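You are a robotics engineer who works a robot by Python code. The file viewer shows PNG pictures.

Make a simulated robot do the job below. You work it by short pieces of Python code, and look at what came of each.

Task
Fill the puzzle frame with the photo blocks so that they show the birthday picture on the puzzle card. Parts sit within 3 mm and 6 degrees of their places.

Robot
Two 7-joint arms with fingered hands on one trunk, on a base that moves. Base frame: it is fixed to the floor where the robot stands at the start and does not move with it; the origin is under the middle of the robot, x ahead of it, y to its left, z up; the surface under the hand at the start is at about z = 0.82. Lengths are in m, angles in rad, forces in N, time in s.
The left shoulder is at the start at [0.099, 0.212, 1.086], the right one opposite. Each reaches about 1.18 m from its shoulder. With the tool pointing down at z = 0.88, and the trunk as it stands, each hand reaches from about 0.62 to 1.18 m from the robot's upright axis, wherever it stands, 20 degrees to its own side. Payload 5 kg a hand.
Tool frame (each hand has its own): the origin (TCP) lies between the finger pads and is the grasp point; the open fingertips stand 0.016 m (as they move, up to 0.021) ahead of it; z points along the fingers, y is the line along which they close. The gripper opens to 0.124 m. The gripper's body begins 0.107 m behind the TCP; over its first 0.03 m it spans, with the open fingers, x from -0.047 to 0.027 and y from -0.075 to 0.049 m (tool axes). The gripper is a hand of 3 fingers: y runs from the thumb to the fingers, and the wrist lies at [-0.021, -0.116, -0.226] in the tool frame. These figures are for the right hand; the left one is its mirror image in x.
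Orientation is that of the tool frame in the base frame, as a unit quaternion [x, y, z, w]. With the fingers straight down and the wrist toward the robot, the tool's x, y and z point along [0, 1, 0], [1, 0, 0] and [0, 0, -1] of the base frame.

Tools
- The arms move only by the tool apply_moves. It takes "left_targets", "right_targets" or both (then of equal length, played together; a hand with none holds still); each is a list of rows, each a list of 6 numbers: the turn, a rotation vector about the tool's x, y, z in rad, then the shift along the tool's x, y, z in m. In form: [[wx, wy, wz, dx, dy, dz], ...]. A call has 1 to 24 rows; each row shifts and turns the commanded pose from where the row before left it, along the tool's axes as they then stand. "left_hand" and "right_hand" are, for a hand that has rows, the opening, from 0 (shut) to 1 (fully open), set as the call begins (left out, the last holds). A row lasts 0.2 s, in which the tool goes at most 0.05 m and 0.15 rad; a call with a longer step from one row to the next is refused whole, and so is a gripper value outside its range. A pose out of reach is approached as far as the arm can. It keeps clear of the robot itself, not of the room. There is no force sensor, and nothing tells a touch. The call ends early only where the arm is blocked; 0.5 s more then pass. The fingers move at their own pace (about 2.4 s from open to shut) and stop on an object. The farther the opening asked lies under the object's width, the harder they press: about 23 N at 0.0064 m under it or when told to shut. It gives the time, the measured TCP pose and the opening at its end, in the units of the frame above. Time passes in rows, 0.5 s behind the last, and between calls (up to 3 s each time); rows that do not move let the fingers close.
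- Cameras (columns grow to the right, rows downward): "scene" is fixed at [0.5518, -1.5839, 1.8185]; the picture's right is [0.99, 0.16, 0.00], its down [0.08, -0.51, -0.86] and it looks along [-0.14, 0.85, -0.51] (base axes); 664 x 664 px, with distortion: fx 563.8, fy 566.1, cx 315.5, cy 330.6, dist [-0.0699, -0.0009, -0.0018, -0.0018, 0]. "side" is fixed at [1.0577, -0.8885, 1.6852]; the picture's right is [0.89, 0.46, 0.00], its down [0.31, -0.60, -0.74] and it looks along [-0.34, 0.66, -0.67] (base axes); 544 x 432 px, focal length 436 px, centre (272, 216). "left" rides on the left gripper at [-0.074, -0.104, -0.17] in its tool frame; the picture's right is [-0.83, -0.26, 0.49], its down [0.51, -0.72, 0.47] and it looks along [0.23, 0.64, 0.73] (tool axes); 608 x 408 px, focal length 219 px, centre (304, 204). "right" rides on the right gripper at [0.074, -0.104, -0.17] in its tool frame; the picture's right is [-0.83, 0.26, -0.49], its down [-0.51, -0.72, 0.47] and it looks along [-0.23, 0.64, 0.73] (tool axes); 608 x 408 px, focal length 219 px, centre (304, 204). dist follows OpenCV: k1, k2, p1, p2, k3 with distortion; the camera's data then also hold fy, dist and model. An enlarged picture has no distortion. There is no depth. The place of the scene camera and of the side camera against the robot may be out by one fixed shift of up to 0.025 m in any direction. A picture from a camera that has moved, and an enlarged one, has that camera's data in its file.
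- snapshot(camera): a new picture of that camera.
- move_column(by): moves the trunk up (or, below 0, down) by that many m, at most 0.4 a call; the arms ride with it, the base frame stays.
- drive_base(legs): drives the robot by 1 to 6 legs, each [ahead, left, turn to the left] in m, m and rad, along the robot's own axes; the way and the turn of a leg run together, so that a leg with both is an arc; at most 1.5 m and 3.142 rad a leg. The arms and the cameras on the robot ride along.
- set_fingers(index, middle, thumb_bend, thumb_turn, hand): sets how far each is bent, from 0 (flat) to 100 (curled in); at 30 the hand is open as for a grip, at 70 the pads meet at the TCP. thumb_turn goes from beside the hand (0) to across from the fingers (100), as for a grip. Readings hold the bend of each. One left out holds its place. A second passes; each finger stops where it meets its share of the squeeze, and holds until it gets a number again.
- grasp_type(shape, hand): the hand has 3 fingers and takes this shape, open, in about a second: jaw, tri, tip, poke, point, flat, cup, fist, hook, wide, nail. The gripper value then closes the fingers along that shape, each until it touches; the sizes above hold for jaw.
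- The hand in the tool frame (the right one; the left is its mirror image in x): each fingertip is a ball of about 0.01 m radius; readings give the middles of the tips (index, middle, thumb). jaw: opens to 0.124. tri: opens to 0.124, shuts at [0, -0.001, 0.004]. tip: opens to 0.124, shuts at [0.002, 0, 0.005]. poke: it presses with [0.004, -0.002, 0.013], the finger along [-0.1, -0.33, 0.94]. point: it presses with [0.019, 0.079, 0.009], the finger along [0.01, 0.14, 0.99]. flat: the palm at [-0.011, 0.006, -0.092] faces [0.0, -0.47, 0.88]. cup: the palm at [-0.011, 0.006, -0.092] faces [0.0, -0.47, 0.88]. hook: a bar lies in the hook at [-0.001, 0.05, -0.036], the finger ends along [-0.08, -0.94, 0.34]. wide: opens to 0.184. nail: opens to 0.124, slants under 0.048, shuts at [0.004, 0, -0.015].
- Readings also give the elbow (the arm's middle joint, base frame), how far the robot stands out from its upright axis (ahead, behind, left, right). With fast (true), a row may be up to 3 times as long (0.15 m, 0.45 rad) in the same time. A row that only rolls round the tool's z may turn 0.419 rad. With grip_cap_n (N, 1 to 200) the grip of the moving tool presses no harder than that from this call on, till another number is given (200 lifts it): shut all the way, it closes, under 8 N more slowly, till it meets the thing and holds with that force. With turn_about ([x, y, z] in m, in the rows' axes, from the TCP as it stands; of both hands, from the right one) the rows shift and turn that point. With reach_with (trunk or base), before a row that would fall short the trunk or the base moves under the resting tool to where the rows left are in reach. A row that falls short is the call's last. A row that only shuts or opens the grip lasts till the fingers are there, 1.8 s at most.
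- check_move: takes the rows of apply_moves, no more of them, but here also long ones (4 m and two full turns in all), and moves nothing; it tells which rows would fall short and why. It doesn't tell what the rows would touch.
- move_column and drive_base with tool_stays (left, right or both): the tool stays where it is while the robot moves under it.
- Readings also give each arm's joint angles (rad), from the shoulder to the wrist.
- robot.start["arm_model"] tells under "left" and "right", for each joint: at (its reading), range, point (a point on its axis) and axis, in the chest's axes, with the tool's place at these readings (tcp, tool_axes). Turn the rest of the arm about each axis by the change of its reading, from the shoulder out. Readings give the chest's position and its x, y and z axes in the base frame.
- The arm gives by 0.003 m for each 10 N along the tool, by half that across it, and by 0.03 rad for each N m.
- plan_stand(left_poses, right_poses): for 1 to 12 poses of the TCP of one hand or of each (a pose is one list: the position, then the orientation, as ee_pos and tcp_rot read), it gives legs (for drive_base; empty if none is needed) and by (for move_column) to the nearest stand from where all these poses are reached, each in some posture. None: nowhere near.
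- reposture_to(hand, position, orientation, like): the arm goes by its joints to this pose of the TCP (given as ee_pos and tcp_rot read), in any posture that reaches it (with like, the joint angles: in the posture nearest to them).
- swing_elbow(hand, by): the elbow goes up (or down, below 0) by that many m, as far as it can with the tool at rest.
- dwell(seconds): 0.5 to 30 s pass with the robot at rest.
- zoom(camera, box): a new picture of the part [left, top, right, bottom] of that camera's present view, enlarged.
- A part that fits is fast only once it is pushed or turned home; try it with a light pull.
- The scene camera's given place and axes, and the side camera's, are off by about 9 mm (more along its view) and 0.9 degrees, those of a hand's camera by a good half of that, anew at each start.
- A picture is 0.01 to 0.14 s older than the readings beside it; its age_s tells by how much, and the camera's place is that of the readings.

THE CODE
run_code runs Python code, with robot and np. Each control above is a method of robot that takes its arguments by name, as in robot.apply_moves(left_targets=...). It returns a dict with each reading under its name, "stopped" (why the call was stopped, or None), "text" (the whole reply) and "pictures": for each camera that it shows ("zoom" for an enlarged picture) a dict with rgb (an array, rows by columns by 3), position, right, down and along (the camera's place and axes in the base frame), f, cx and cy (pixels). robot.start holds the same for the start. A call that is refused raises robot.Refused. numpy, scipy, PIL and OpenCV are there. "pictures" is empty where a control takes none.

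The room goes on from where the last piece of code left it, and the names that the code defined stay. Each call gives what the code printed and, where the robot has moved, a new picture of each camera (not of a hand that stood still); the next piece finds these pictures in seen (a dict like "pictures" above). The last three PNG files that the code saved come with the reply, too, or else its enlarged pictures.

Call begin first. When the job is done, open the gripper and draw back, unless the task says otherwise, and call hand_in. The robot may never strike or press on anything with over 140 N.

Request:
begin()

```text
The code runs in /workdir/runs/start0.
time_s: 0.0
left_ee_pos: [0.7701, 0.2118, 1.1018]
left_tcp_rot: [0.707, 0.707, 0.0, 0.0]
left_grip_width: 0.1236
left_shape: jaw
left_bend: [30.0, 30.0, 30.0, 97.0]
left_fingertips: [[-0.0091, 0.0705, 0.0047], [0.0162, 0.071, 0.0048], [-0.0002, -0.0718, 0.0012]]
left_joint angles: [1.892, 0.621, -0.555, 1.868, 0.899, -2.011, 0.695]
left_elbow: [0.4898, 0.4752, 0.9944]
right_ee_pos: [0.6305, -0.2865, 1.0462]
right_tcp_rot: [0.707, 0.708, 0.0, 0.0]
right_grip_width: 0.1236
right_shape: jaw
right_bend: [30.0, 30.0, 30.0, 97.0]
right_fingertips: [[0.0096, 0.0708, 0.0039], [-0.0162, 0.0722, 0.0049], [-0.0005, -0.072, 0.002]]
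right_joint angles: [1.751, 1.042, -0.534, 2.243, -1.946, 1.855, -2.264]
right_elbow: [0.3445, -0.6164, 1.0033]
trunk travel left (down, up): [-0.275, 0.288]
robot x, y, heading: [0.0002, 0.0053, -0.002]
stands out: [0.865, 0.297, 0.57, 0.711]
chest position: [0.0829, -0.0009, 1.098]
chest axes: [[0.8074, 0.0, -0.59], [0.0, 1.0, 0.0], [0.59, 0.0, 0.8074]]
at 0 s; pictures: scene, right, left, side
```

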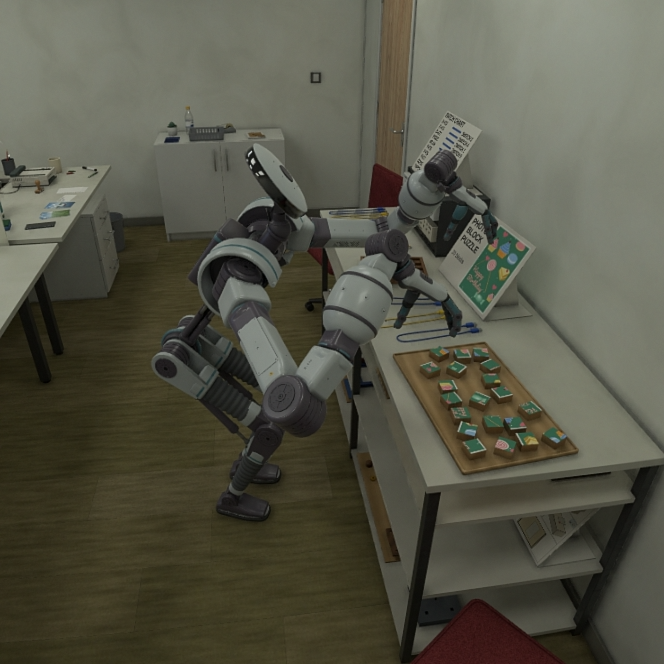

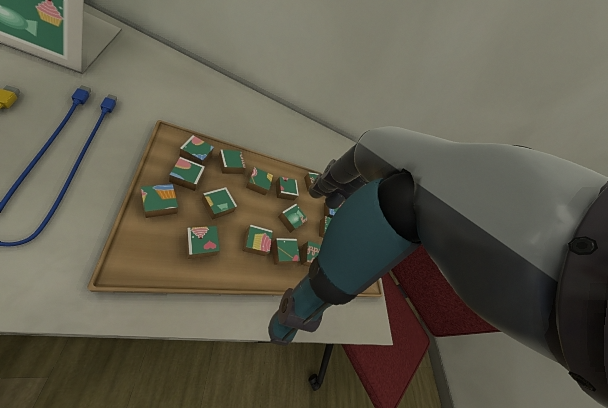

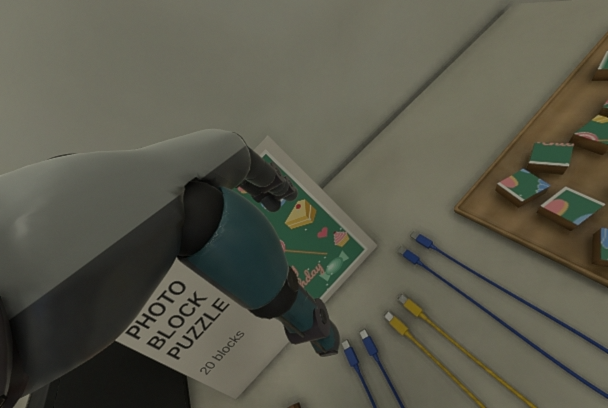

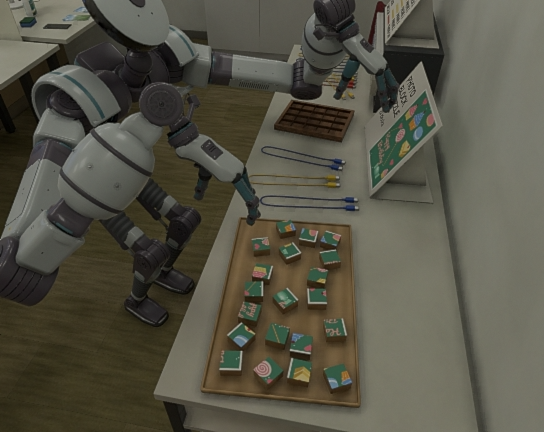

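```python
import numpy as np, cv2
from PIL import Image
print(robot.start.keys())
for k,v in robot.start['pictures'].items():
    print(k,{a:(b if a!='rgb' else b.shape) for a,b in v.items()})
print(robot.start['arm_model'])
Z={}
def zoom(cam,box,name=None):
    r=robot.zoom(camera=cam,box=box)
    p=r['pictures']['zoom']
    if name:
        Z[name]=p
        Image.fromarray(p['rgb']).save(name+'.png')
    return p
p=zoom('side',[190,205,380,415],'tray')
print({a:(b if a!='rgb' else b.shape) for a,b in p.items()})
zoom('side',[265,85,365,155],'frame')
zoom('scene',[435,205,545,325],'card')
```

```text
dict_keys(['stopped', 'text', 'time_s', 'left_ee_pos', 'left_tcp_rot', 'left_grip_width', 'left_shape', 'left_bend', 'left_fingertips', 'left_joint angles', 'left_elbow', 'right_ee_pos', 'right_tcp_rot', 'right_grip_width', 'right_shape', 'right_bend', 'right_fingertips', 'right_joint angles', 'right_elbow', 'trunk travel left (down, up)', 'robot x, y, heading', 'stands out', 'chest position', 'chest axes', 'pictures', 'arm_model'])
scene {'position': array([ 0.5518, -1.5839,  1.8185]), 'right': array([0.9867, 0.1626, 0.    ]), 'down': array([ 0.0833, -0.5055, -0.8588]), 'along': array([-0.1396,  0.8474, -0.5123]), 'f': 563.8, 'cx': 315.5, 'cy': 330.6, 'fy': 566.1, 'dist': array([-0.0699, -0.0009, -0.0018, -0.0018,  0.    ]), 'model': 'radial', 'age_s': 0.097, 'rgb': (664, 664, 3)}
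right {'position': array([ 0.5275, -0.213 ,  1.2157]), 'right': array([ 0.2622, -0.8303,  0.4916]), 'down': array([-0.7214, -0.5071, -0.4716]), 'along': array([ 0.6409, -0.231 , -0.732 ]), 'f': 219.4, 'cx': 304.0, 'cy': 204.0, 'age_s': 0.089, 'rgb': (408, 608, 3)}
left {'position': array([0.6661, 0.1393, 1.2713]), 'right': array([-0.2622, -0.8295, -0.4932]), 'down': array([-0.7215,  0.5079, -0.4706]), 'along': array([ 0.6409,  0.2324, -0.7316]), 'f': 219.4, 'cx': 304.0, 'cy': 204.0, 'age_s': 0.103, 'rgb': (408, 608, 3)}
side {'position': array([ 1.0577, -0.8885,  1.6852]), 'right': array([0.8879, 0.4601, 0.    ]), 'down': array([ 0.3098, -0.5978, -0.7394]), 'along': array([-0.3402,  0.6565, -0.6733]), 'f': 435.8, 'cx': 272.0, 'cy': 216.0, 'age_s': 0.084, 'rgb': (432, 544, 3)}
{'left': {'at': [1.89281, 0.62116, -0.55432, 1.8682, 0.89815, -2.0101, 0.69534], 'range': [[-1.15192, 2.96706], [-0.40143, 2.56563], [-2.56563, 2.56563], [0.03491, 2.51327], [-2.86234, 2.86234], [-2.00713, 2.00713], [-3.00197, 3.00197]], 'point': [[0.02, 0.1279, 0.0], [0.02, 0.2117, 0.0], [0.1307, 0.2952, 0.0369], [0.3898, 0.4748, 0.1556], [0.3875, 0.4083, 0.2853], [0.3257, 0.2342, 0.5221], [0.3784, 0.2342, 0.5061]], 'axis': [[0.0, -1.0, 0.0], [-0.3165, 0.0, 0.9486], [-0.7714, -0.582, -0.2574], [0.636, -0.6915, -0.3427], [0.2056, 0.5798, -0.7884], [-0.1856, -0.7679, -0.6131], [-0.9571, 0.0, 0.2898]], 'slides': [False, False, False, False, False, False, False], 'tcp': [0.5523, 0.2129, 0.4083], 'tool_axes': [[-0.0001, 1.0, -0.0001], [0.8074, 0.0001, 0.59], [0.59, 0.0, -0.8074]]}, 'right': {'at': [1.75022, 1.04196, -0.53459, 2.24257, -1.94552, 1.85476, -2.26404], 'range': [[-1.15192, 2.96706], [-0.40143, 2.56563], [-2.56563, 2.56563], [0.03491, 2.51327], [-2.86234, 2.86234], [-2.00713, 2.00713], [-3.00197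, 3.00197]], 'point': [[0.02, -0.128, 0.0], [0.02, -0.2117, 0.0], [0.0912, -0.3357, 0.0129], [0.2675, -0.6156, 0.0763], [0.2749, -0.5297, 0.1939], [0.2478, -0.3079, 0.3945], [0.3004, -0.308, 0.3786]], 'axis': [[0.0, -1.0, 0.0], [0.1785, 0.0, -0.9839], [0.4964, -0.8634, 0.0901], [-0.822, -0.4341, 0.3686], [-0.0904, 0.7386, 0.6681], [-0.2225, 0.6389, -0.7364], [0.9572, -0.0003, -0.2894]], 'slides': [False, False, False, False, False, False, False], 'tcp': [0.4743, -0.2867, 0.2809], 'tool_axes': [[0.0002, 1.0, -0.0002], [0.8072, -0.0001, 0.5903], [0.5903, -0.0003, -0.8072]]}}
{'position': array([ 1.0577, -0.8885,  1.6852]), 'right': array([0.8879, 0.4601, 0.    ]), 'down': array([ 0.3098, -0.5978, -0.7394]), 'along': array([-0.3402,  0.6565, -0.6733]), 'f': 896.4, 'cx': 245.3, 'cy': 22.6, 'age_s': 0.084, 'rgb': (432, 544, 3)}
at 0 s; pictures: tray.png, frame.png, card.png
```

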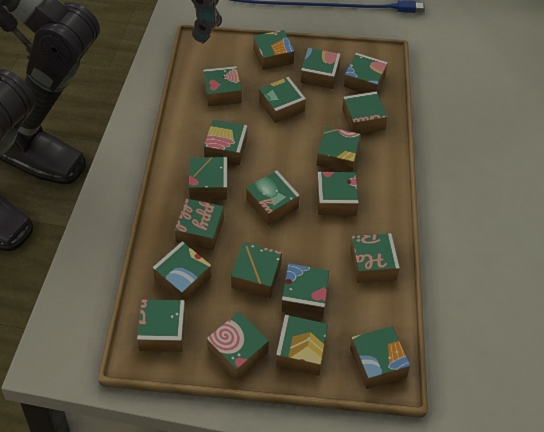

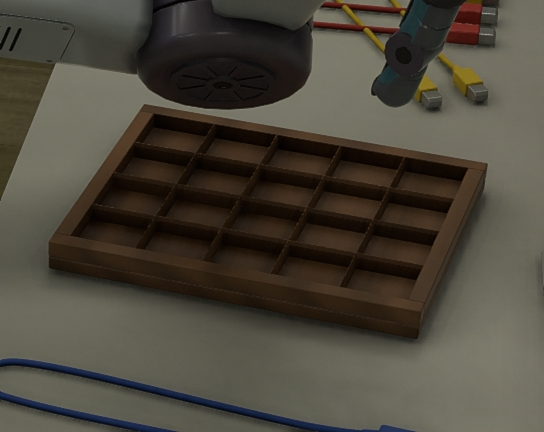

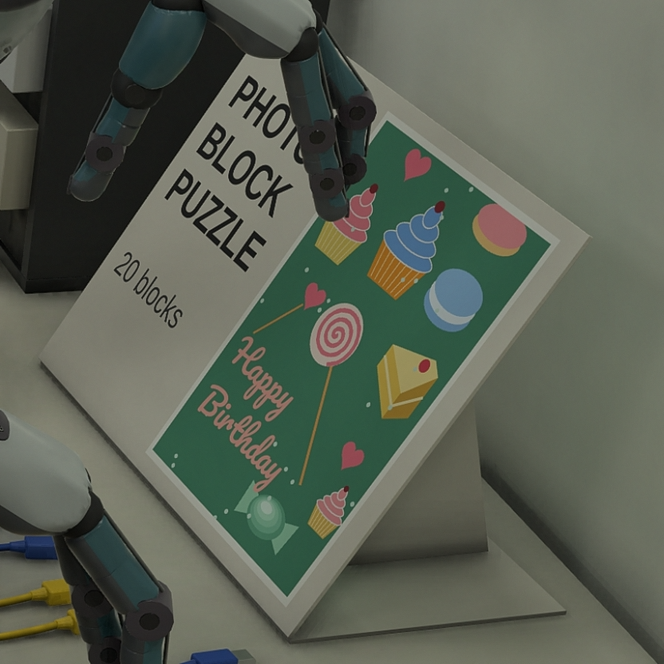

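```python
from scipy.spatial.transform import Rotation as Rot
def ray(p,u,v):
    if 'dist' in p:
        K=np.array([[p['f'],0,p['cx']],[0,p.get('fy',p['f']),p['cy']],[0,0,1]])
        x,y=cv2.undistortPoints(np.array([[[u,v]]],float),K,p['dist'])[0,0]
    else:
        x=(u-p['cx'])/p['f']; y=(v-p['cy'])/p.get('fy',p['f'])
    d=p['right']*x+p['down']*y+p['along']
    return d/np.linalg.norm(d)
def hit(p,u,v,z):
    d=ray(p,u,v); t=(z-p['position'][2])/d[2]
    return p['position']+t*d
def proj(p,X):
    X=np.atleast_2d(X)-p['position']
    x=X@p['right']/(X@p['along']); y=X@p['down']/(X@p['along'])
    if 'dist' in p:
        k1,k2,p1,p2,k3=p['dist']; r2=x*x+y*y; s=1+k1*r2+k2*r2**2+k3*r2**3
        x,y=x*s+2*p1*x*y+p2*(r2+2*x*x), y*s+p1*(r2+2*y*y)+2*p2*x*y
    return np.stack([x*p['f']+p['cx'],y*p.get('fy',p['f'])+p['cy']],-1)
def tri(obs):
    A=np.zeros((3,3));b=np.zeros(3)
    for p,u,v in obs:
        d=ray(p,u,v);M=np.eye(3)-np.outer(d,d);A+=M;b+=M@p['position']
    X=np.linalg.solve(A,b)
    return X,[np.round(proj(p,X)[0]-[u,v],1) for p,u,v in obs]
np.set_printoptions(precision=4,suppress=True,linewidth=160)
for uv in [(144,105),(487,164),(420,312),(49,241)]:
    print(hit(Z['frame'],*uv,0.845))
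for uv in [(181,28),(408,41),(426,412),(101,381)]:
    print(hit(Z['tray'],*uv,0.83))
zoom('side',[240,212,350,292],'t1')
zoom('side',[230,268,350,348],'t2')
zoom('side',[212,315,360,400],'t3')
```

```text
[0.3809 0.5891 0.845 ]
[0.6376 0.622  0.845 ]
[0.6645 0.4147 0.845 ]
[0.4074 0.3826 0.845 ]
[ 0.5504 -0.1063  0.83  ]
[0.8432 0.0155 0.83  ]
[ 1.0348 -0.4675  0.83  ]
[ 0.7406 -0.5854  0.83  ]
at 0 s; pictures: t1.png, t2.png, t3.png
```

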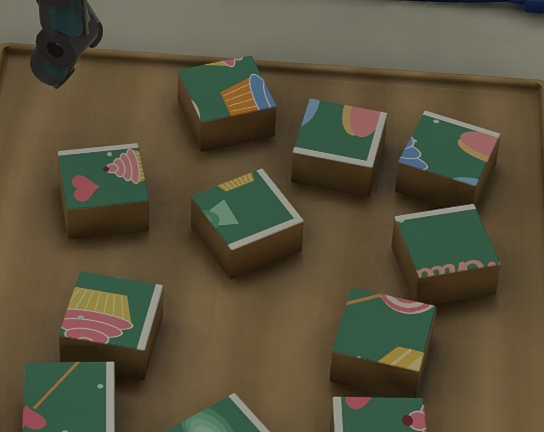

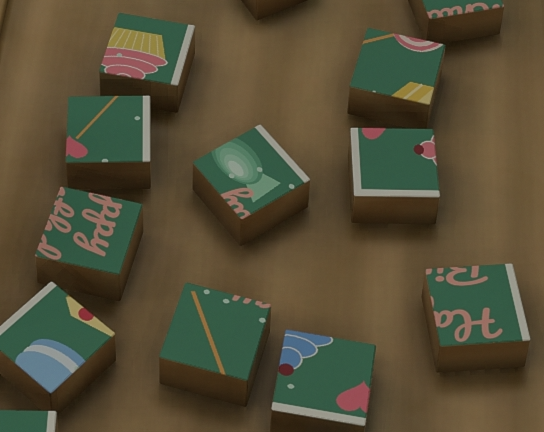

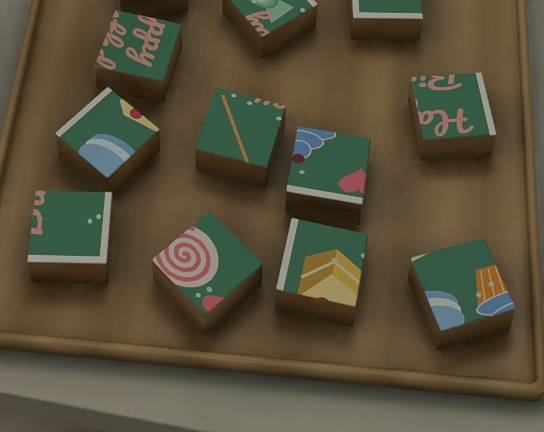

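```python
import time
last=dict(robot.start)
def upd(r):
    global last
    last={**last,**r}
    if r.get('stopped'): print('STOPPED:',r['stopped'])
    return r
def pose(h):
    return np.array(last[h+'_ee_pos'],float),Rot.from_quat(last[h+'_tcp_rot']).as_matrix()
def Rdown(yaw):
    # yaw (deg): direction of tool y (thumb->fingers) in base xy
    a=np.radians(yaw); y=np.array([np.cos(a),np.sin(a),0]); z=np.array([0,0,-1.]); x=np.cross(y,z)
    return np.stack([x,y,z],1)
def mkrows(p0,R0,p1,R1,step=0.045,astep=0.14,n=None):
    rv=Rot.from_matrix(R0.T@R1).as_rotvec()
    if n is None:
        n=int(max(1,np.ceil(np.linalg.norm(p1-p0)/step),np.ceil(np.linalg.norm(rv)/astep)))
    rows=[];R=R0.copy();dR=Rot.from_rotvec(rv/n).as_matrix()
    for i in range(n):
        rows.append(list(rv/n)+list(R.T@(p1-p0)/n)); R=R@dR
    return [[float(x) for x in r] for r in rows]
def play(h,rows,grip=None,**kw):
    r=None
    for i in range(0,len(rows),24):
        a={h+'_targets':rows[i:i+24]}
        if grip is not None: a[h+'_hand']=float(grip)
        r=upd(robot.apply_moves(**a,**kw))
        if r.get('stopped'): break
    return r
def goto(h,p1,R1=None,step=0.045,astep=0.14,grip=None,**kw):
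    p0,R0=pose(h)
    if R1 is None: R1=R0
    return play(h,mkrows(p0,R0,np.array(p1,float),R1,step,astep),grip,**kw)
def chk(h,p1,R1):
    p0,R0=pose(h)
    r=robot.check_move(**{h+'_targets':mkrows(p0,R0,np.array(p1,float),R1,n=12)})
    return r['text']
print(chk('left',[0.62,0.32,1.15],Rdown(10)))
r=goto('left',[0.62,0.32,1.15],Rdown(10))
print(r['text'])
print(r.keys())
zoom('scene',[435,205,545,325],'card')
zoom('side',[350,75,460,205],'card_s')
```

```text
every row is in reach
left fingertips at the last pose, as now bent (base frame): [[0.691, 0.325, 1.146], [0.687, 0.349, 1.145], [0.549, 0.309, 1.148]]
time_s: 1.5
left_ee_pos: [0.6197, 0.3174, 1.1483]
left_tcp_rot: [0.645, 0.764, 0.0, 0.002]
left_grip_width: 0.1238
left_shape: jaw
left_bend: [30.0, 30.0, 30.0, 97.0]
left_fingertips: [[-0.0091, 0.0705, 0.0047], [0.0152, 0.0713, 0.0047], [-0.0002, -0.0718, 0.0012]]
left_joint angles: [2.288, 1.154, -0.937, 2.138, 1.384, -1.861, 1.023]
left_elbow: [0.3159, 0.6366, 1.1269]
right_ee_pos: [0.6303, -0.2864, 1.0465]
right_tcp_rot: [0.707, 0.708, 0.001, 0.001]
right_grip_width: 0.1237
right_shape: jaw
right_bend: [30.0, 30.0, 30.0, 97.0]
right_fingertips: [[0.0096, 0.0708, 0.0039], [-0.0162, 0.0722, 0.0049], [-0.0005, -0.072, 0.002]]
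right_joint angles: [1.754, 1.044, -0.536, 2.243, -1.943, 1.854, -2.262]
right_elbow: [0.3417, -0.6165, 1.0006]
left joints allow a turn about the tool's z of: [2.793, -0.698]
trunk travel left (down, up): [-0.275, 0.288]
robot x, y, heading: [0.0001, 0.0053, -0.002]
stands out: [0.727, 0.297, 0.729, 0.711]
chest position: [0.0834, 0.0009, 1.0965]
chest axes: [[0.8069, -0.0003, -0.5907], [0.0002, 1.0, -0.0002], [0.5907, 0.0001, 0.8069]]
dict_keys(['stopped', 'text', 'time_s', 'left_ee_pos', 'left_tcp_rot', 'left_grip_width', 'left_shape', 'left_bend', 'left_fingertips', 'left_joint angles', 'left_elbow', 'right_ee_pos', 'right_tcp_rot', 'right_grip_width', 'right_shape', 'right_bend', 'right_fingertips', 'right_joint angles', 'right_elbow', "left joints allow a turn about the tool's z of", 'trunk travel left (down, up)', 'robot x, y, heading', 'stands out', 'chest position', 'chest axes', 'pictures'])
at 2 s; pictures: scene, left, side, card.png, card_s.png
```

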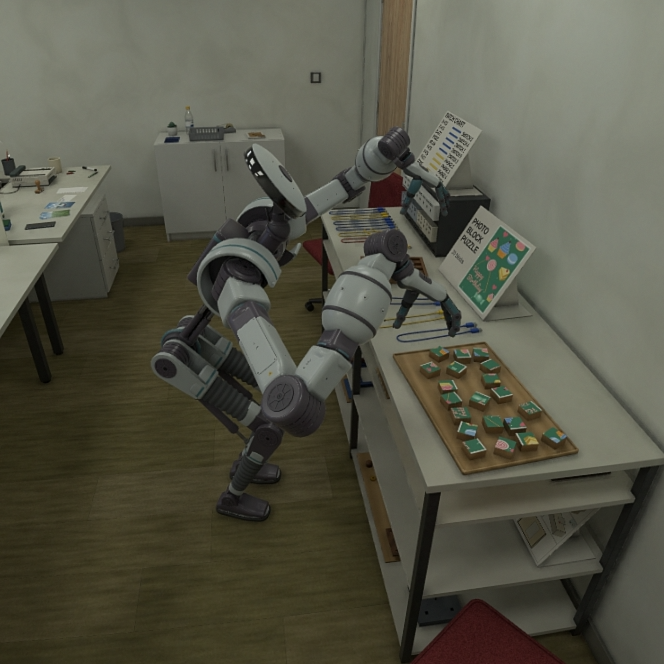

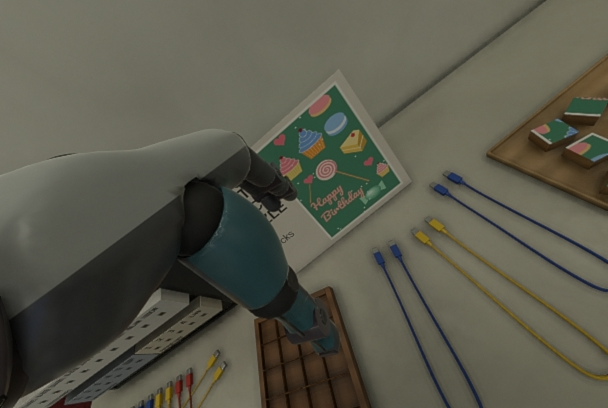

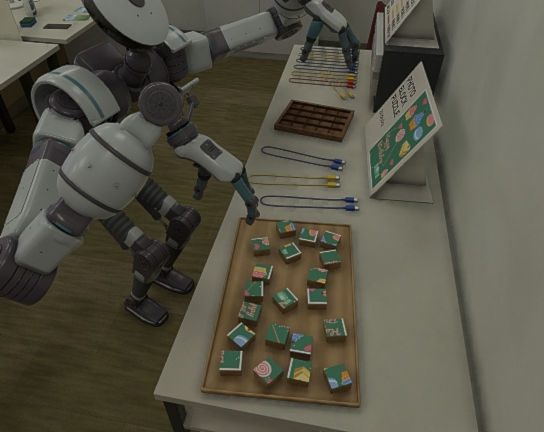

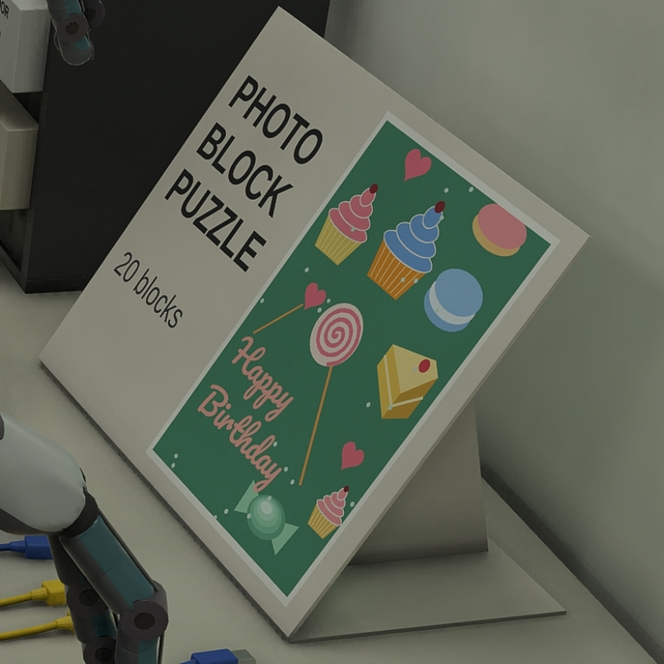

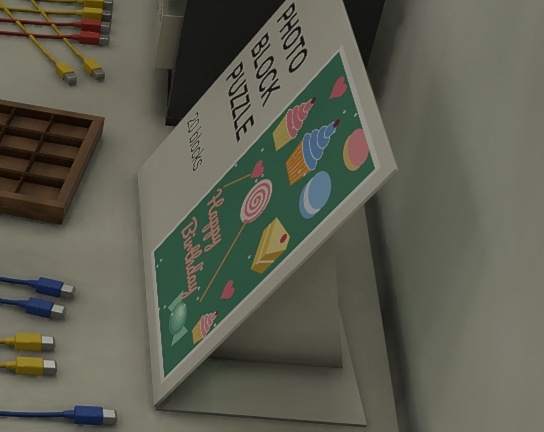

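```python
src=np.float32([[388,111],[559,239],[288,606],[146,451]])
S=160
H=cv2.getPerspectiveTransform(src,np.float32([[0,0],[4*S,0],[4*S,5*S],[0,5*S]]))
card=cv2.warpPerspective(Z['card']['rgb'],H,(4*S,5*S),flags=cv2.INTER_CUBIC)
def bright(im,g=1.6): return np.clip(im.astype(float)*g,0,255).astype(np.uint8)
c=bright(card)
for i in range(1,4): cv2.line(c,(i*S,0),(i*S,5*S),(0,0,0),1)
for i in range(1,5): cv2.line(c,(0,i*S),(4*S,i*S),(0,0,0),1)
Image.fromarray(c).save('cardrect.png')
def ortho(p,c,z,w,h,res=0.0005,yaw=0):
    # top view; up = direction yaw (deg), centre c
    a=np.radians(yaw); up=np.array([np.cos(a),np.sin(a),0]); rt=np.array([np.sin(a),-np.cos(a),0])
    W=int(round(w/res));Hh=int(round(h/res))
    u,v=np.meshgrid(np.arange(W),np.arange(Hh))
    X=np.array([c[0],c[1],z])+((u-W/2)*res)[...,None]*rt+((Hh/2-v)*res)[...,None]*up
    uv=proj(p,X.reshape(-1,3)).reshape(Hh,W,2).astype(np.float32)
    return cv2.remap(p['rgb'],uv[...,0],uv[...,1],cv2.INTER_CUBIC)
o=ortho(Z['tray'],[0.79,-0.285],0.85,0.56,0.36,0.0005,22)
Image.fromarray(bright(o)).save('trayo.png')
```

```text
at 2 s; pictures: cardrect.png, trayo.png
```

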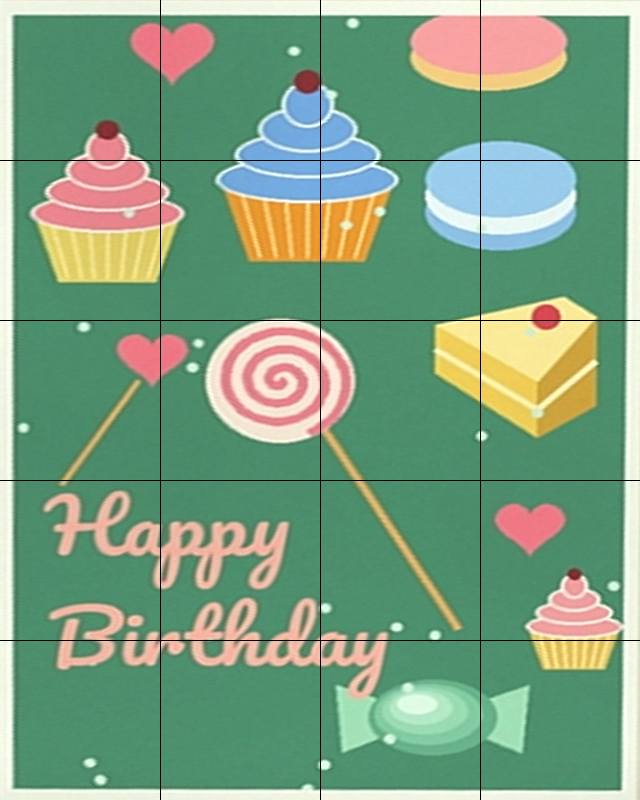

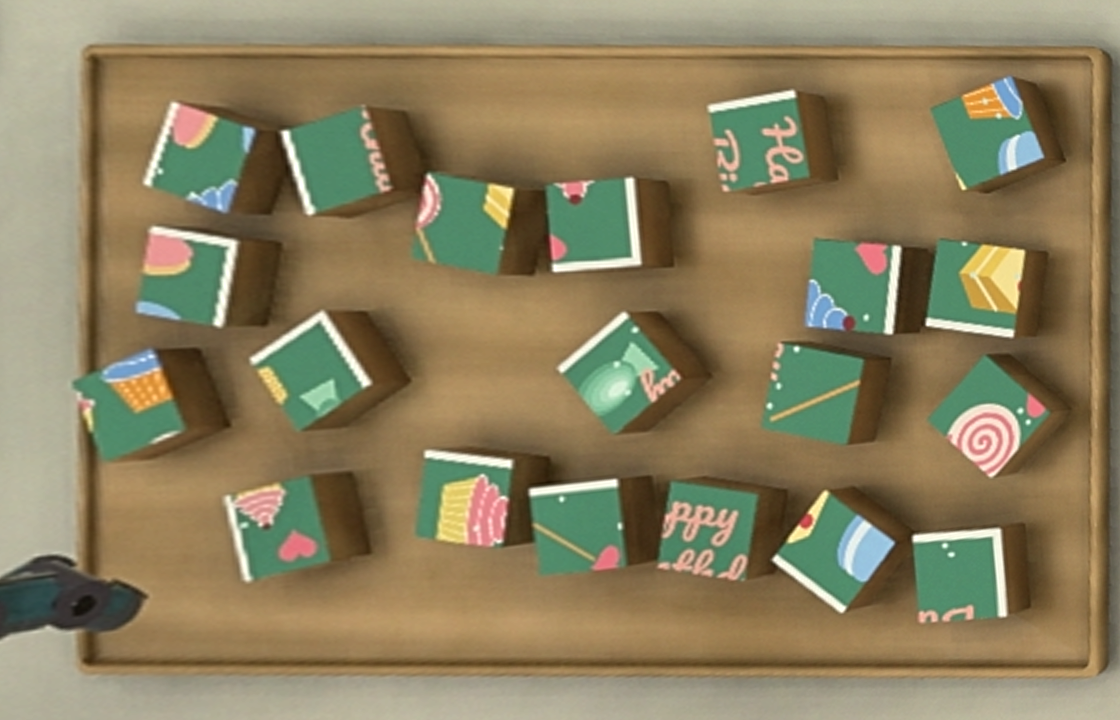

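```python
sd=seen['side']; sc=seen['scene']; lf=seen['left']
print('card top right',tri([(sd,442,126),(sc,536,247)]))
print('card top left',tri([(sd,421,63),(sc,481,206)]))
print('card bot right',tri([(sd,370,198),(sc,483,320)]))
print('card bot left',tri([(sd,366,126),(sc,441,265)]))
print('rack corner',tri([(sd,373,112),(sc,437,257)]))
print('rack top back',tri([(sd,443,50),(sc,490,198)]))
print('tray',tri([(sd,204,390),(sc,464,474)]),tri([(sd,360,406),(sc,578,451)]),tri([(sd,240,219),(sc,393,354)]),tri([(sd,351,225),(sc,485,343)]))
print('table corner',tri([(sd,153,395),(sc,425,487)]))
for yaw in [-83,7,97,187]:
    print(yaw,'frame:',chk('right',[0.52,0.5,0.9],Rdown(yaw)))
for yaw in [-120,-90,-45,0,45,90,135]:
    print(yaw,'tray:',chk('right',[0.79,-0.29,0.87],Rdown(yaw)))
```

```text
card top right (array([0.9877, 0.1844, 1.1173]), [array([-0.7, -5.4]), array([1.4, 4. ])])
card top left (array([0.8459, 0.5744, 1.1122]), [array([ 0. , -5.7]), array([0.9, 4.5])])
card bot right (array([0.8525, 0.1312, 0.8652]), [array([-1.2, -4.5]), array([1.9, 3.6])])
card bot left (array([0.718 , 0.4898, 0.8908]), [array([-0.8, -5.8]), array([1.7, 4.9])])
rack corner (array([0.7052, 0.6258, 0.8708]), [array([-0.4, -4.1]), array([1.1, 3.5])])
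rack top back (array([0.8914, 0.7012, 1.1126]), [array([ 0.2, -3.7]), array([0.4, 2.9])])
tray (array([ 0.7468, -0.5861,  0.8518]), [array([-1. , -3.2]), array([1.8, 2.1])]) (array([ 1.031 , -0.481 ,  0.8658]), [array([-1.8, -3.8]), array([2.4, 2. ])]) (array([ 0.5578, -0.1255,  0.8642]), [array([-1. , -4.4]), array([1.8, 3.7])]) (array([ 0.8448, -0.0097,  0.8645]), [array([-0.9, -3.4]), array([1.5, 2.6])])
table corner (array([ 0.6577, -0.6367,  0.8441]), [array([-1.2, -4.5]), array([2.4, 3.2])])
-83 frame: right hand would fall short: row 9, 10, 11, 12 (row 9: the arm would meet the other arm; short by 0.021 m and 0.035 rad; no clear posture reaches the last pose from here; it does with the base 0.0 m ahead and 0.2 to the left and the trunk moved by 0.15; with reach_with the robot looks for a place from which the rows are in reach)
right fingertips at the last pose, as now bent (base frame): [[0.539, 0.43, 0.894], [0.515, 0.426, 0.893], [0.513, 0.571, 0.896]]
7 frame: right hand would fall short: row 12 (row 12: joint 2 at its end (1 is at the shoulder); short by 0.023 m and 0.0 rad; no clear posture reaches the last pose from here; it does with the base 0.071 m ahead and 0.071 to the left; it does with the tool turned by [0.262, 0.035, 0.0] rad about the base axes; with reach_with the robot looks for a place from which the rows are in reach)
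right fingertips at the last pose, as now bent (base frame): [[0.591, 0.517, 0.894], [0.595, 0.493, 0.893], [0.45, 0.491, 0.897]]
97 frame: right hand would fall short: row 10, 11, 12 (row 10: the arm would meet the other arm; short by 0.015 m and 0.035 rad; another posture of the arm reaches the last pose; with reach_with the robot looks for a place from which the rows are in reach)
right fingertips at the last pose, as now bent (base frame): [[0.504, 0.569, 0.895], [0.529, 0.573, 0.894], [0.531, 0.428, 0.897]]
187 frame: right hand would fall short: row 7, 8, 9, 10, 11, 12 (row 7: the arm would meet the other arm; short by 0.04 m and 0.157 rad; no clear posture reaches the last pose from here; it does with the base 0.141 m ahead and 0.141 to the left; it does with the tool turned by [0.524, 0.07, 0.0] rad about the base axes; with reach_with the robot looks for a place from which the rows are in reach)
right fingertips at the last pose, as now bent (base frame): [[0.452, 0.482, 0.895], [0.448, 0.507, 0.894], [0.593, 0.508, 0.896]]
-120 tray: every row is in reach
right fingertips at the last pose, as now bent (base frame): [[0.763, -0.356, 0.864], [0.741, -0.345, 0.864], [0.827, -0.228, 0.866]]
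-90 tray: every row is in reach
right fingertips at the last pose, as now bent (base frame): [[0.8, -0.362, 0.864], [0.775, -0.362, 0.863], [0.791, -0.219, 0.866]]
-45 tray: every row is in reach
right fingertips at the last pose, as now bent (base frame): [[0.847, -0.335, 0.864], [0.83, -0.353, 0.863], [0.74, -0.24, 0.866]]
0 tray: every row is in reach
right fingertips at the last pose, as now bent (base frame): [[0.862, -0.282, 0.864], [0.863, -0.307, 0.863], [0.719, -0.29, 0.867]]
45 tray: right hand would fall short: row 10, 11, 12 (row 10: joint 7 at its end (1 is at the shoulder); short by 0.016 m and 0.052 rad; another posture of the arm reaches the last pose; with reach_with the robot looks for a place from which the rows are in reach)
right fingertips at the last pose, as now bent (base frame): [[0.835, -0.234, 0.864], [0.853, -0.251, 0.863], [0.74, -0.341, 0.867]]
90 tray: right hand would fall short: row 6, 7, 8, 9, 10, 11, 12 (row 6: joint 7 at its end (1 is at the shoulder); short by 0.019 m and 0.122 rad; another posture of the arm reaches the last pose; with reach_with the robot looks for a place from which the rows are in reach)
right fingertips at the last pose, as now bent (base frame): [[0.782, -0.22, 0.864], [0.807, -0.219, 0.863], [0.79, -0.363, 0.866]]
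135 tray: right hand would fall short: row 4, 5, 6, 7, 8, 9, 10, 11, 12 (row 4: joint 7 at its end (1 is at the shoulder); short by 0.011 m and 0.105 rad; another posture of the arm reaches the last pose; with reach_with the robot looks for a place from which the rows are in reach)
right fingertips at the last pose, as now bent (base frame): [[0.734, -0.246, 0.865], [0.751, -0.228, 0.863], [0.842, -0.341, 0.866]]
at 2 s; pictures: scene, side
```

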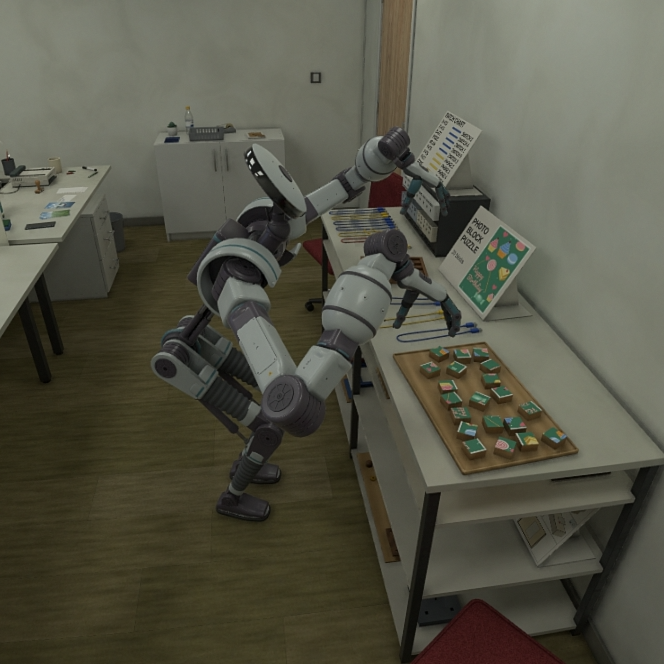

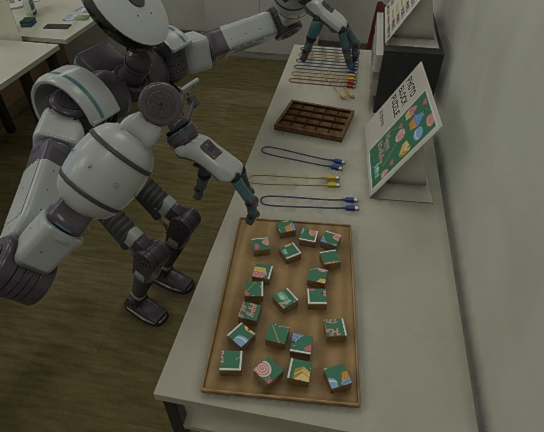

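```python
print(chk('left',[0.50,0.54,1.06],Rdown(25)))
r=goto('left',[0.50,0.50,1.12],Rdown(25))
r=goto('left',[0.50,0.56,1.04],Rdown(25))
print(pose('left'))
lf=r['pictures']['left']
print(proj(lf,[[0.3809,0.5891,0.845],[0.6376,0.622,0.845],[0.6645,0.4147,0.845],[0.4074,0.3826,0.845]]))
```

```text
every row is in reach
left fingertips at the last pose, as now bent (base frame): [[0.566, 0.566, 1.059], [0.557, 0.589, 1.058], [0.433, 0.512, 1.061]]
(array([0.5012, 0.5613, 1.0347]), array([[-0.4252,  0.9051, -0.0044],
       [ 0.9051,  0.4252,  0.0005],
       [ 0.0023, -0.0038, -1.    ]]))
Traceback (most recent call last):
  File "code6", line 6, in <module>
    lf=r['pictures']['left']
       ~~~~~~~~~~~~~^^^^^^^^
KeyError: 'left'
at 4 s; pictures: scene, left, side
```

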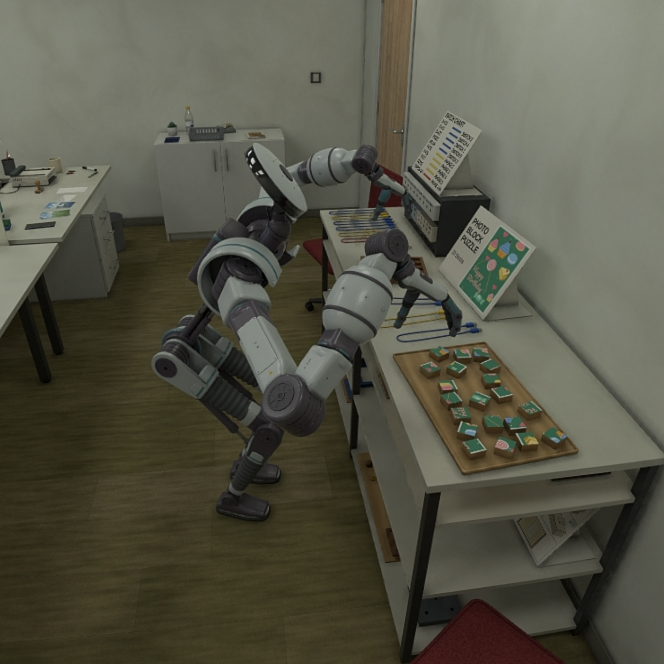

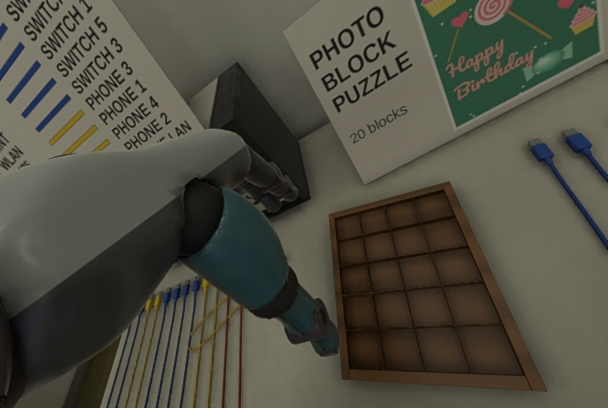

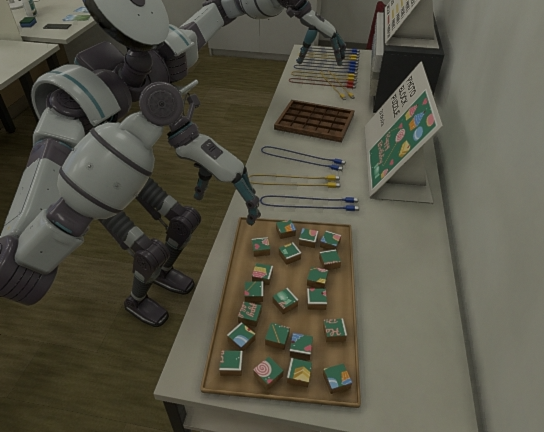

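```python
def snap(cam):
    r=robot.snapshot(camera=cam); upd({k:v for k,v in r.items() if k!='pictures'}); return r['pictures'][cam]
p=zoom('left',[280,170,600,400],'fr1')
print({a:(b if a!='rgb' else b.shape) for a,b in p.items()})
Image.fromarray(bright(p['rgb'],2.2)).save('fr1.png')
p=zoom('left',[440,315,560,400],'fr1z')
Image.fromarray(bright(p['rgb'],2.2)).save('fr1z.png')
o=ortho(Z['fr1'],[0.52,0.5],0.845,0.32,0.36,0.0004,7)
Image.fromarray(bright(o,2.2)).save('o.png')
```

```text
{'position': array([0.4393, 0.4502, 1.2053]), 'right': array([ 0.1139, -0.8611, -0.4955]), 'down': array([-0.8712,  0.153 , -0.4663]), 'along': array([ 0.4774,  0.4848, -0.7328]), 'f': 389.2, 'cx': 68.7, 'cy': 60.3, 'age_s': 0.11, 'rgb': (408, 608, 3)}
at 4 s; pictures: fr1.png, fr1z.png, o.png
```

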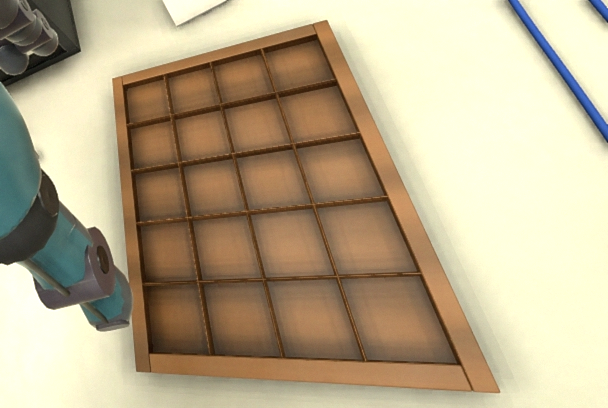

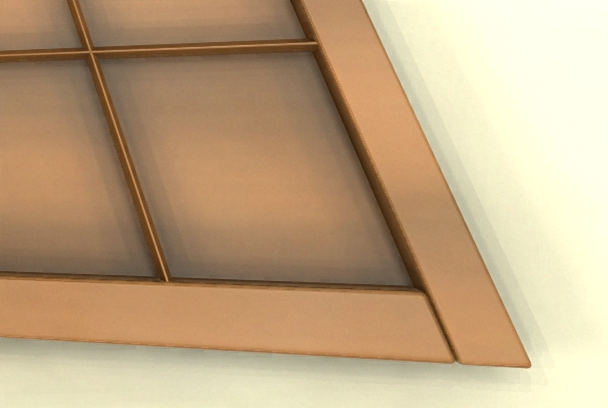

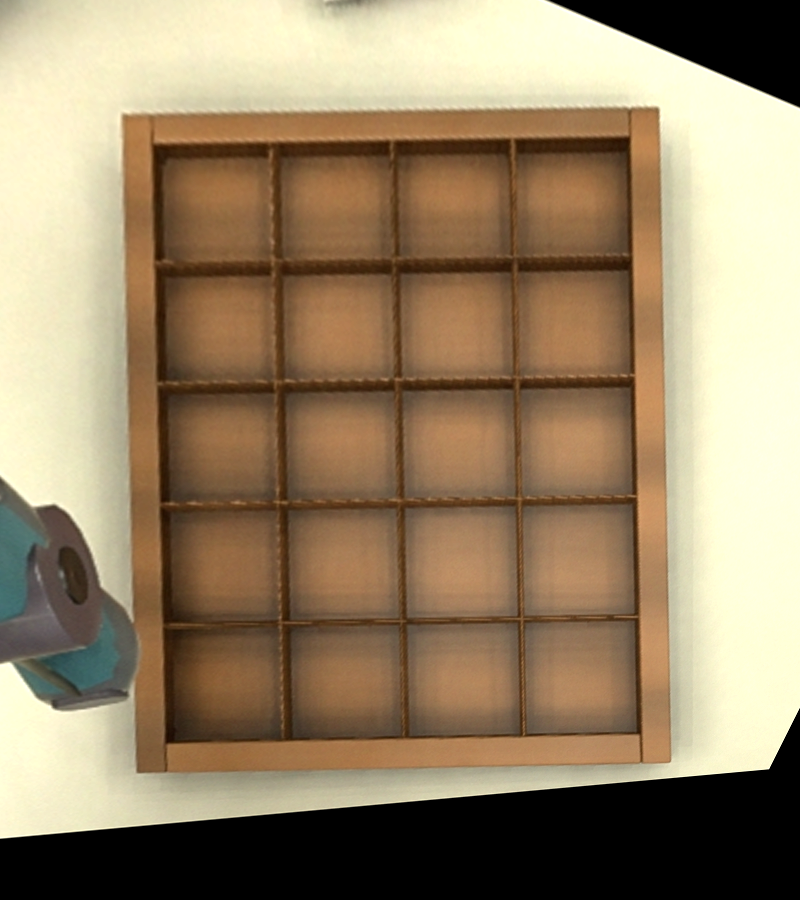

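```python
r=goto('left',[0.47,0.56,1.12],Rdown(25))
CH=[(0,np.array(last['chest position']),np.array(last['chest axes']))]
for k in range(2):
    r=upd(robot.move_column(by=0.1))
    CH.append((0.1*(k+1),np.array(last['chest position']),np.array(last['chest axes'])))
print(r['text'])
print(CH)
AM=robot.start['arm_model']
def fk(h,q,ch=None):
    m=AM[h]; R=np.eye(3); t=np.zeros(3); pts=[];axs=[]
    for i in range(7):
        a=np.array(m['axis'][i]);a=a/np.linalg.norm(a);p=np.array(m['point'][i])
        pts.append(R@p+t);axs.append(R@a)
        Ri=Rot.from_rotvec(a*(q[i]-m['at'][i])).as_matrix()
        t=t+R@(p-Ri@p); R=R@Ri
    P=R@np.array(m['tcp'])+t; Q=R@np.array(m['tool_axes']).T
    if ch is None: ch=(np.array(last['chest position']),np.array(last['chest axes']))
    C=ch[1].T
    return C@P+ch[0],C@Q,np.array(pts)@C.T+ch[0],np.array(axs)@C.T
for h in ['left','right']:
    P,Q,pts,axs=fk(h,last[h+'_joint angles']);print(P,pose(h)[0],Q-pose(h)[1],pts)
```

```text
time_s: 8.8
left_ee_pos: [0.4697, 0.5608, 1.3222]
left_tcp_rot: [0.537, 0.844, 0.0, 0.001]
left_grip_width: 0.1238
left_shape: jaw
left_bend: [30.0, 30.0, 30.0, 97.0]
left_fingertips: [[-0.0091, 0.0705, 0.0047], [0.0152, 0.0713, 0.0047], [-0.0002, -0.0718, 0.0012]]
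left_joint angles: [1.222, 2.019, -0.391, 2.131, 1.628, -1.321, 0.803]
left_elbow: [-0.0564, 0.6525, 1.4381]
right_ee_pos: [0.6316, -0.2873, 1.2426]
right_tcp_rot: [0.707, 0.708, 0.0, 0.001]
right_grip_width: 0.1237
right_shape: jaw
right_bend: [30.0, 30.0, 30.0, 97.0]
right_fingertips: [[0.0096, 0.0708, 0.0039], [-0.0162, 0.0722, 0.0049], [-0.0005, -0.072, 0.002]]
right_joint angles: [1.676, 1.066, -0.724, 2.152, -1.937, 1.756, -2.278]
right_elbow: [0.3098, -0.6199, 1.2279]
trunk travel left (down, up): [-0.471, 0.093]
robot x, y, heading: [0.0002, 0.0053, -0.002]
stands out: [0.728, 0.26, 0.739, 0.713]
chest position: [0.0444, 0.0002, 1.2868]
chest axes: [[0.9164, 0.0, -0.4002], [0.0, 1.0, 0.0001], [0.4002, -0.0001, 0.9164]]
[(0, array([ 0.0835, -0.0001,  1.0946]), array([[ 0.8054,  0.    , -0.5927],
       [ 0.    ,  1.    ,  0.0001],
       [ 0.5927, -0.0001,  0.8054]])), (0.1, array([ 0.0656, -0.0006,  1.1874]), array([[ 0.8533,  0.    , -0.5214],
       [ 0.0001,  1.    ,  0.0001],
       [ 0.5214, -0.0001,  0.8533]])), (0.2, array([0.0444, 0.0002, 1.2868]), array([[ 0.9164,  0.    , -0.4002],
       [ 0.    ,  1.    ,  0.0001],
       [ 0.4002, -0.0001,  0.9164]]))]
[0.4709 0.56   1.3212] [0.4697 0.5608 1.3222] [[-0.0018 -0.0009 -0.0008]
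 [-0.0008  0.0017  0.0018]
 [ 0.002   0.0001  0.    ]] [[ 0.0627  0.1281  1.2788]
 [ 0.0627  0.2119  1.2788]
 [ 0.0177  0.3412  1.3217]
 [-0.0557  0.649   1.4374]
 [ 0.0813  0.6316  1.484 ]
 [ 0.3569  0.5298  1.5466]
 [ 0.3869  0.5439  1.5026]]
[ 0.6322 -0.2873  1.2437] [ 0.6316 -0.2873  1.2426] [[ 0.0007 -0.      0.0004]
 [ 0.     -0.0008 -0.    ]
 [-0.      0.0004  0.    ]] [[ 0.0627 -0.1278  1.2788]
 [ 0.0627 -0.2115  1.2788]
 [ 0.1288 -0.3372  1.2578]
 [ 0.3112 -0.6188  1.2283]
 [ 0.3966 -0.533   1.3096]
 [ 0.5161 -0.3083  1.4689]
 [ 0.5492 -0.3084  1.4251]]
at 9 s; pictures: scene, right, left, side
```

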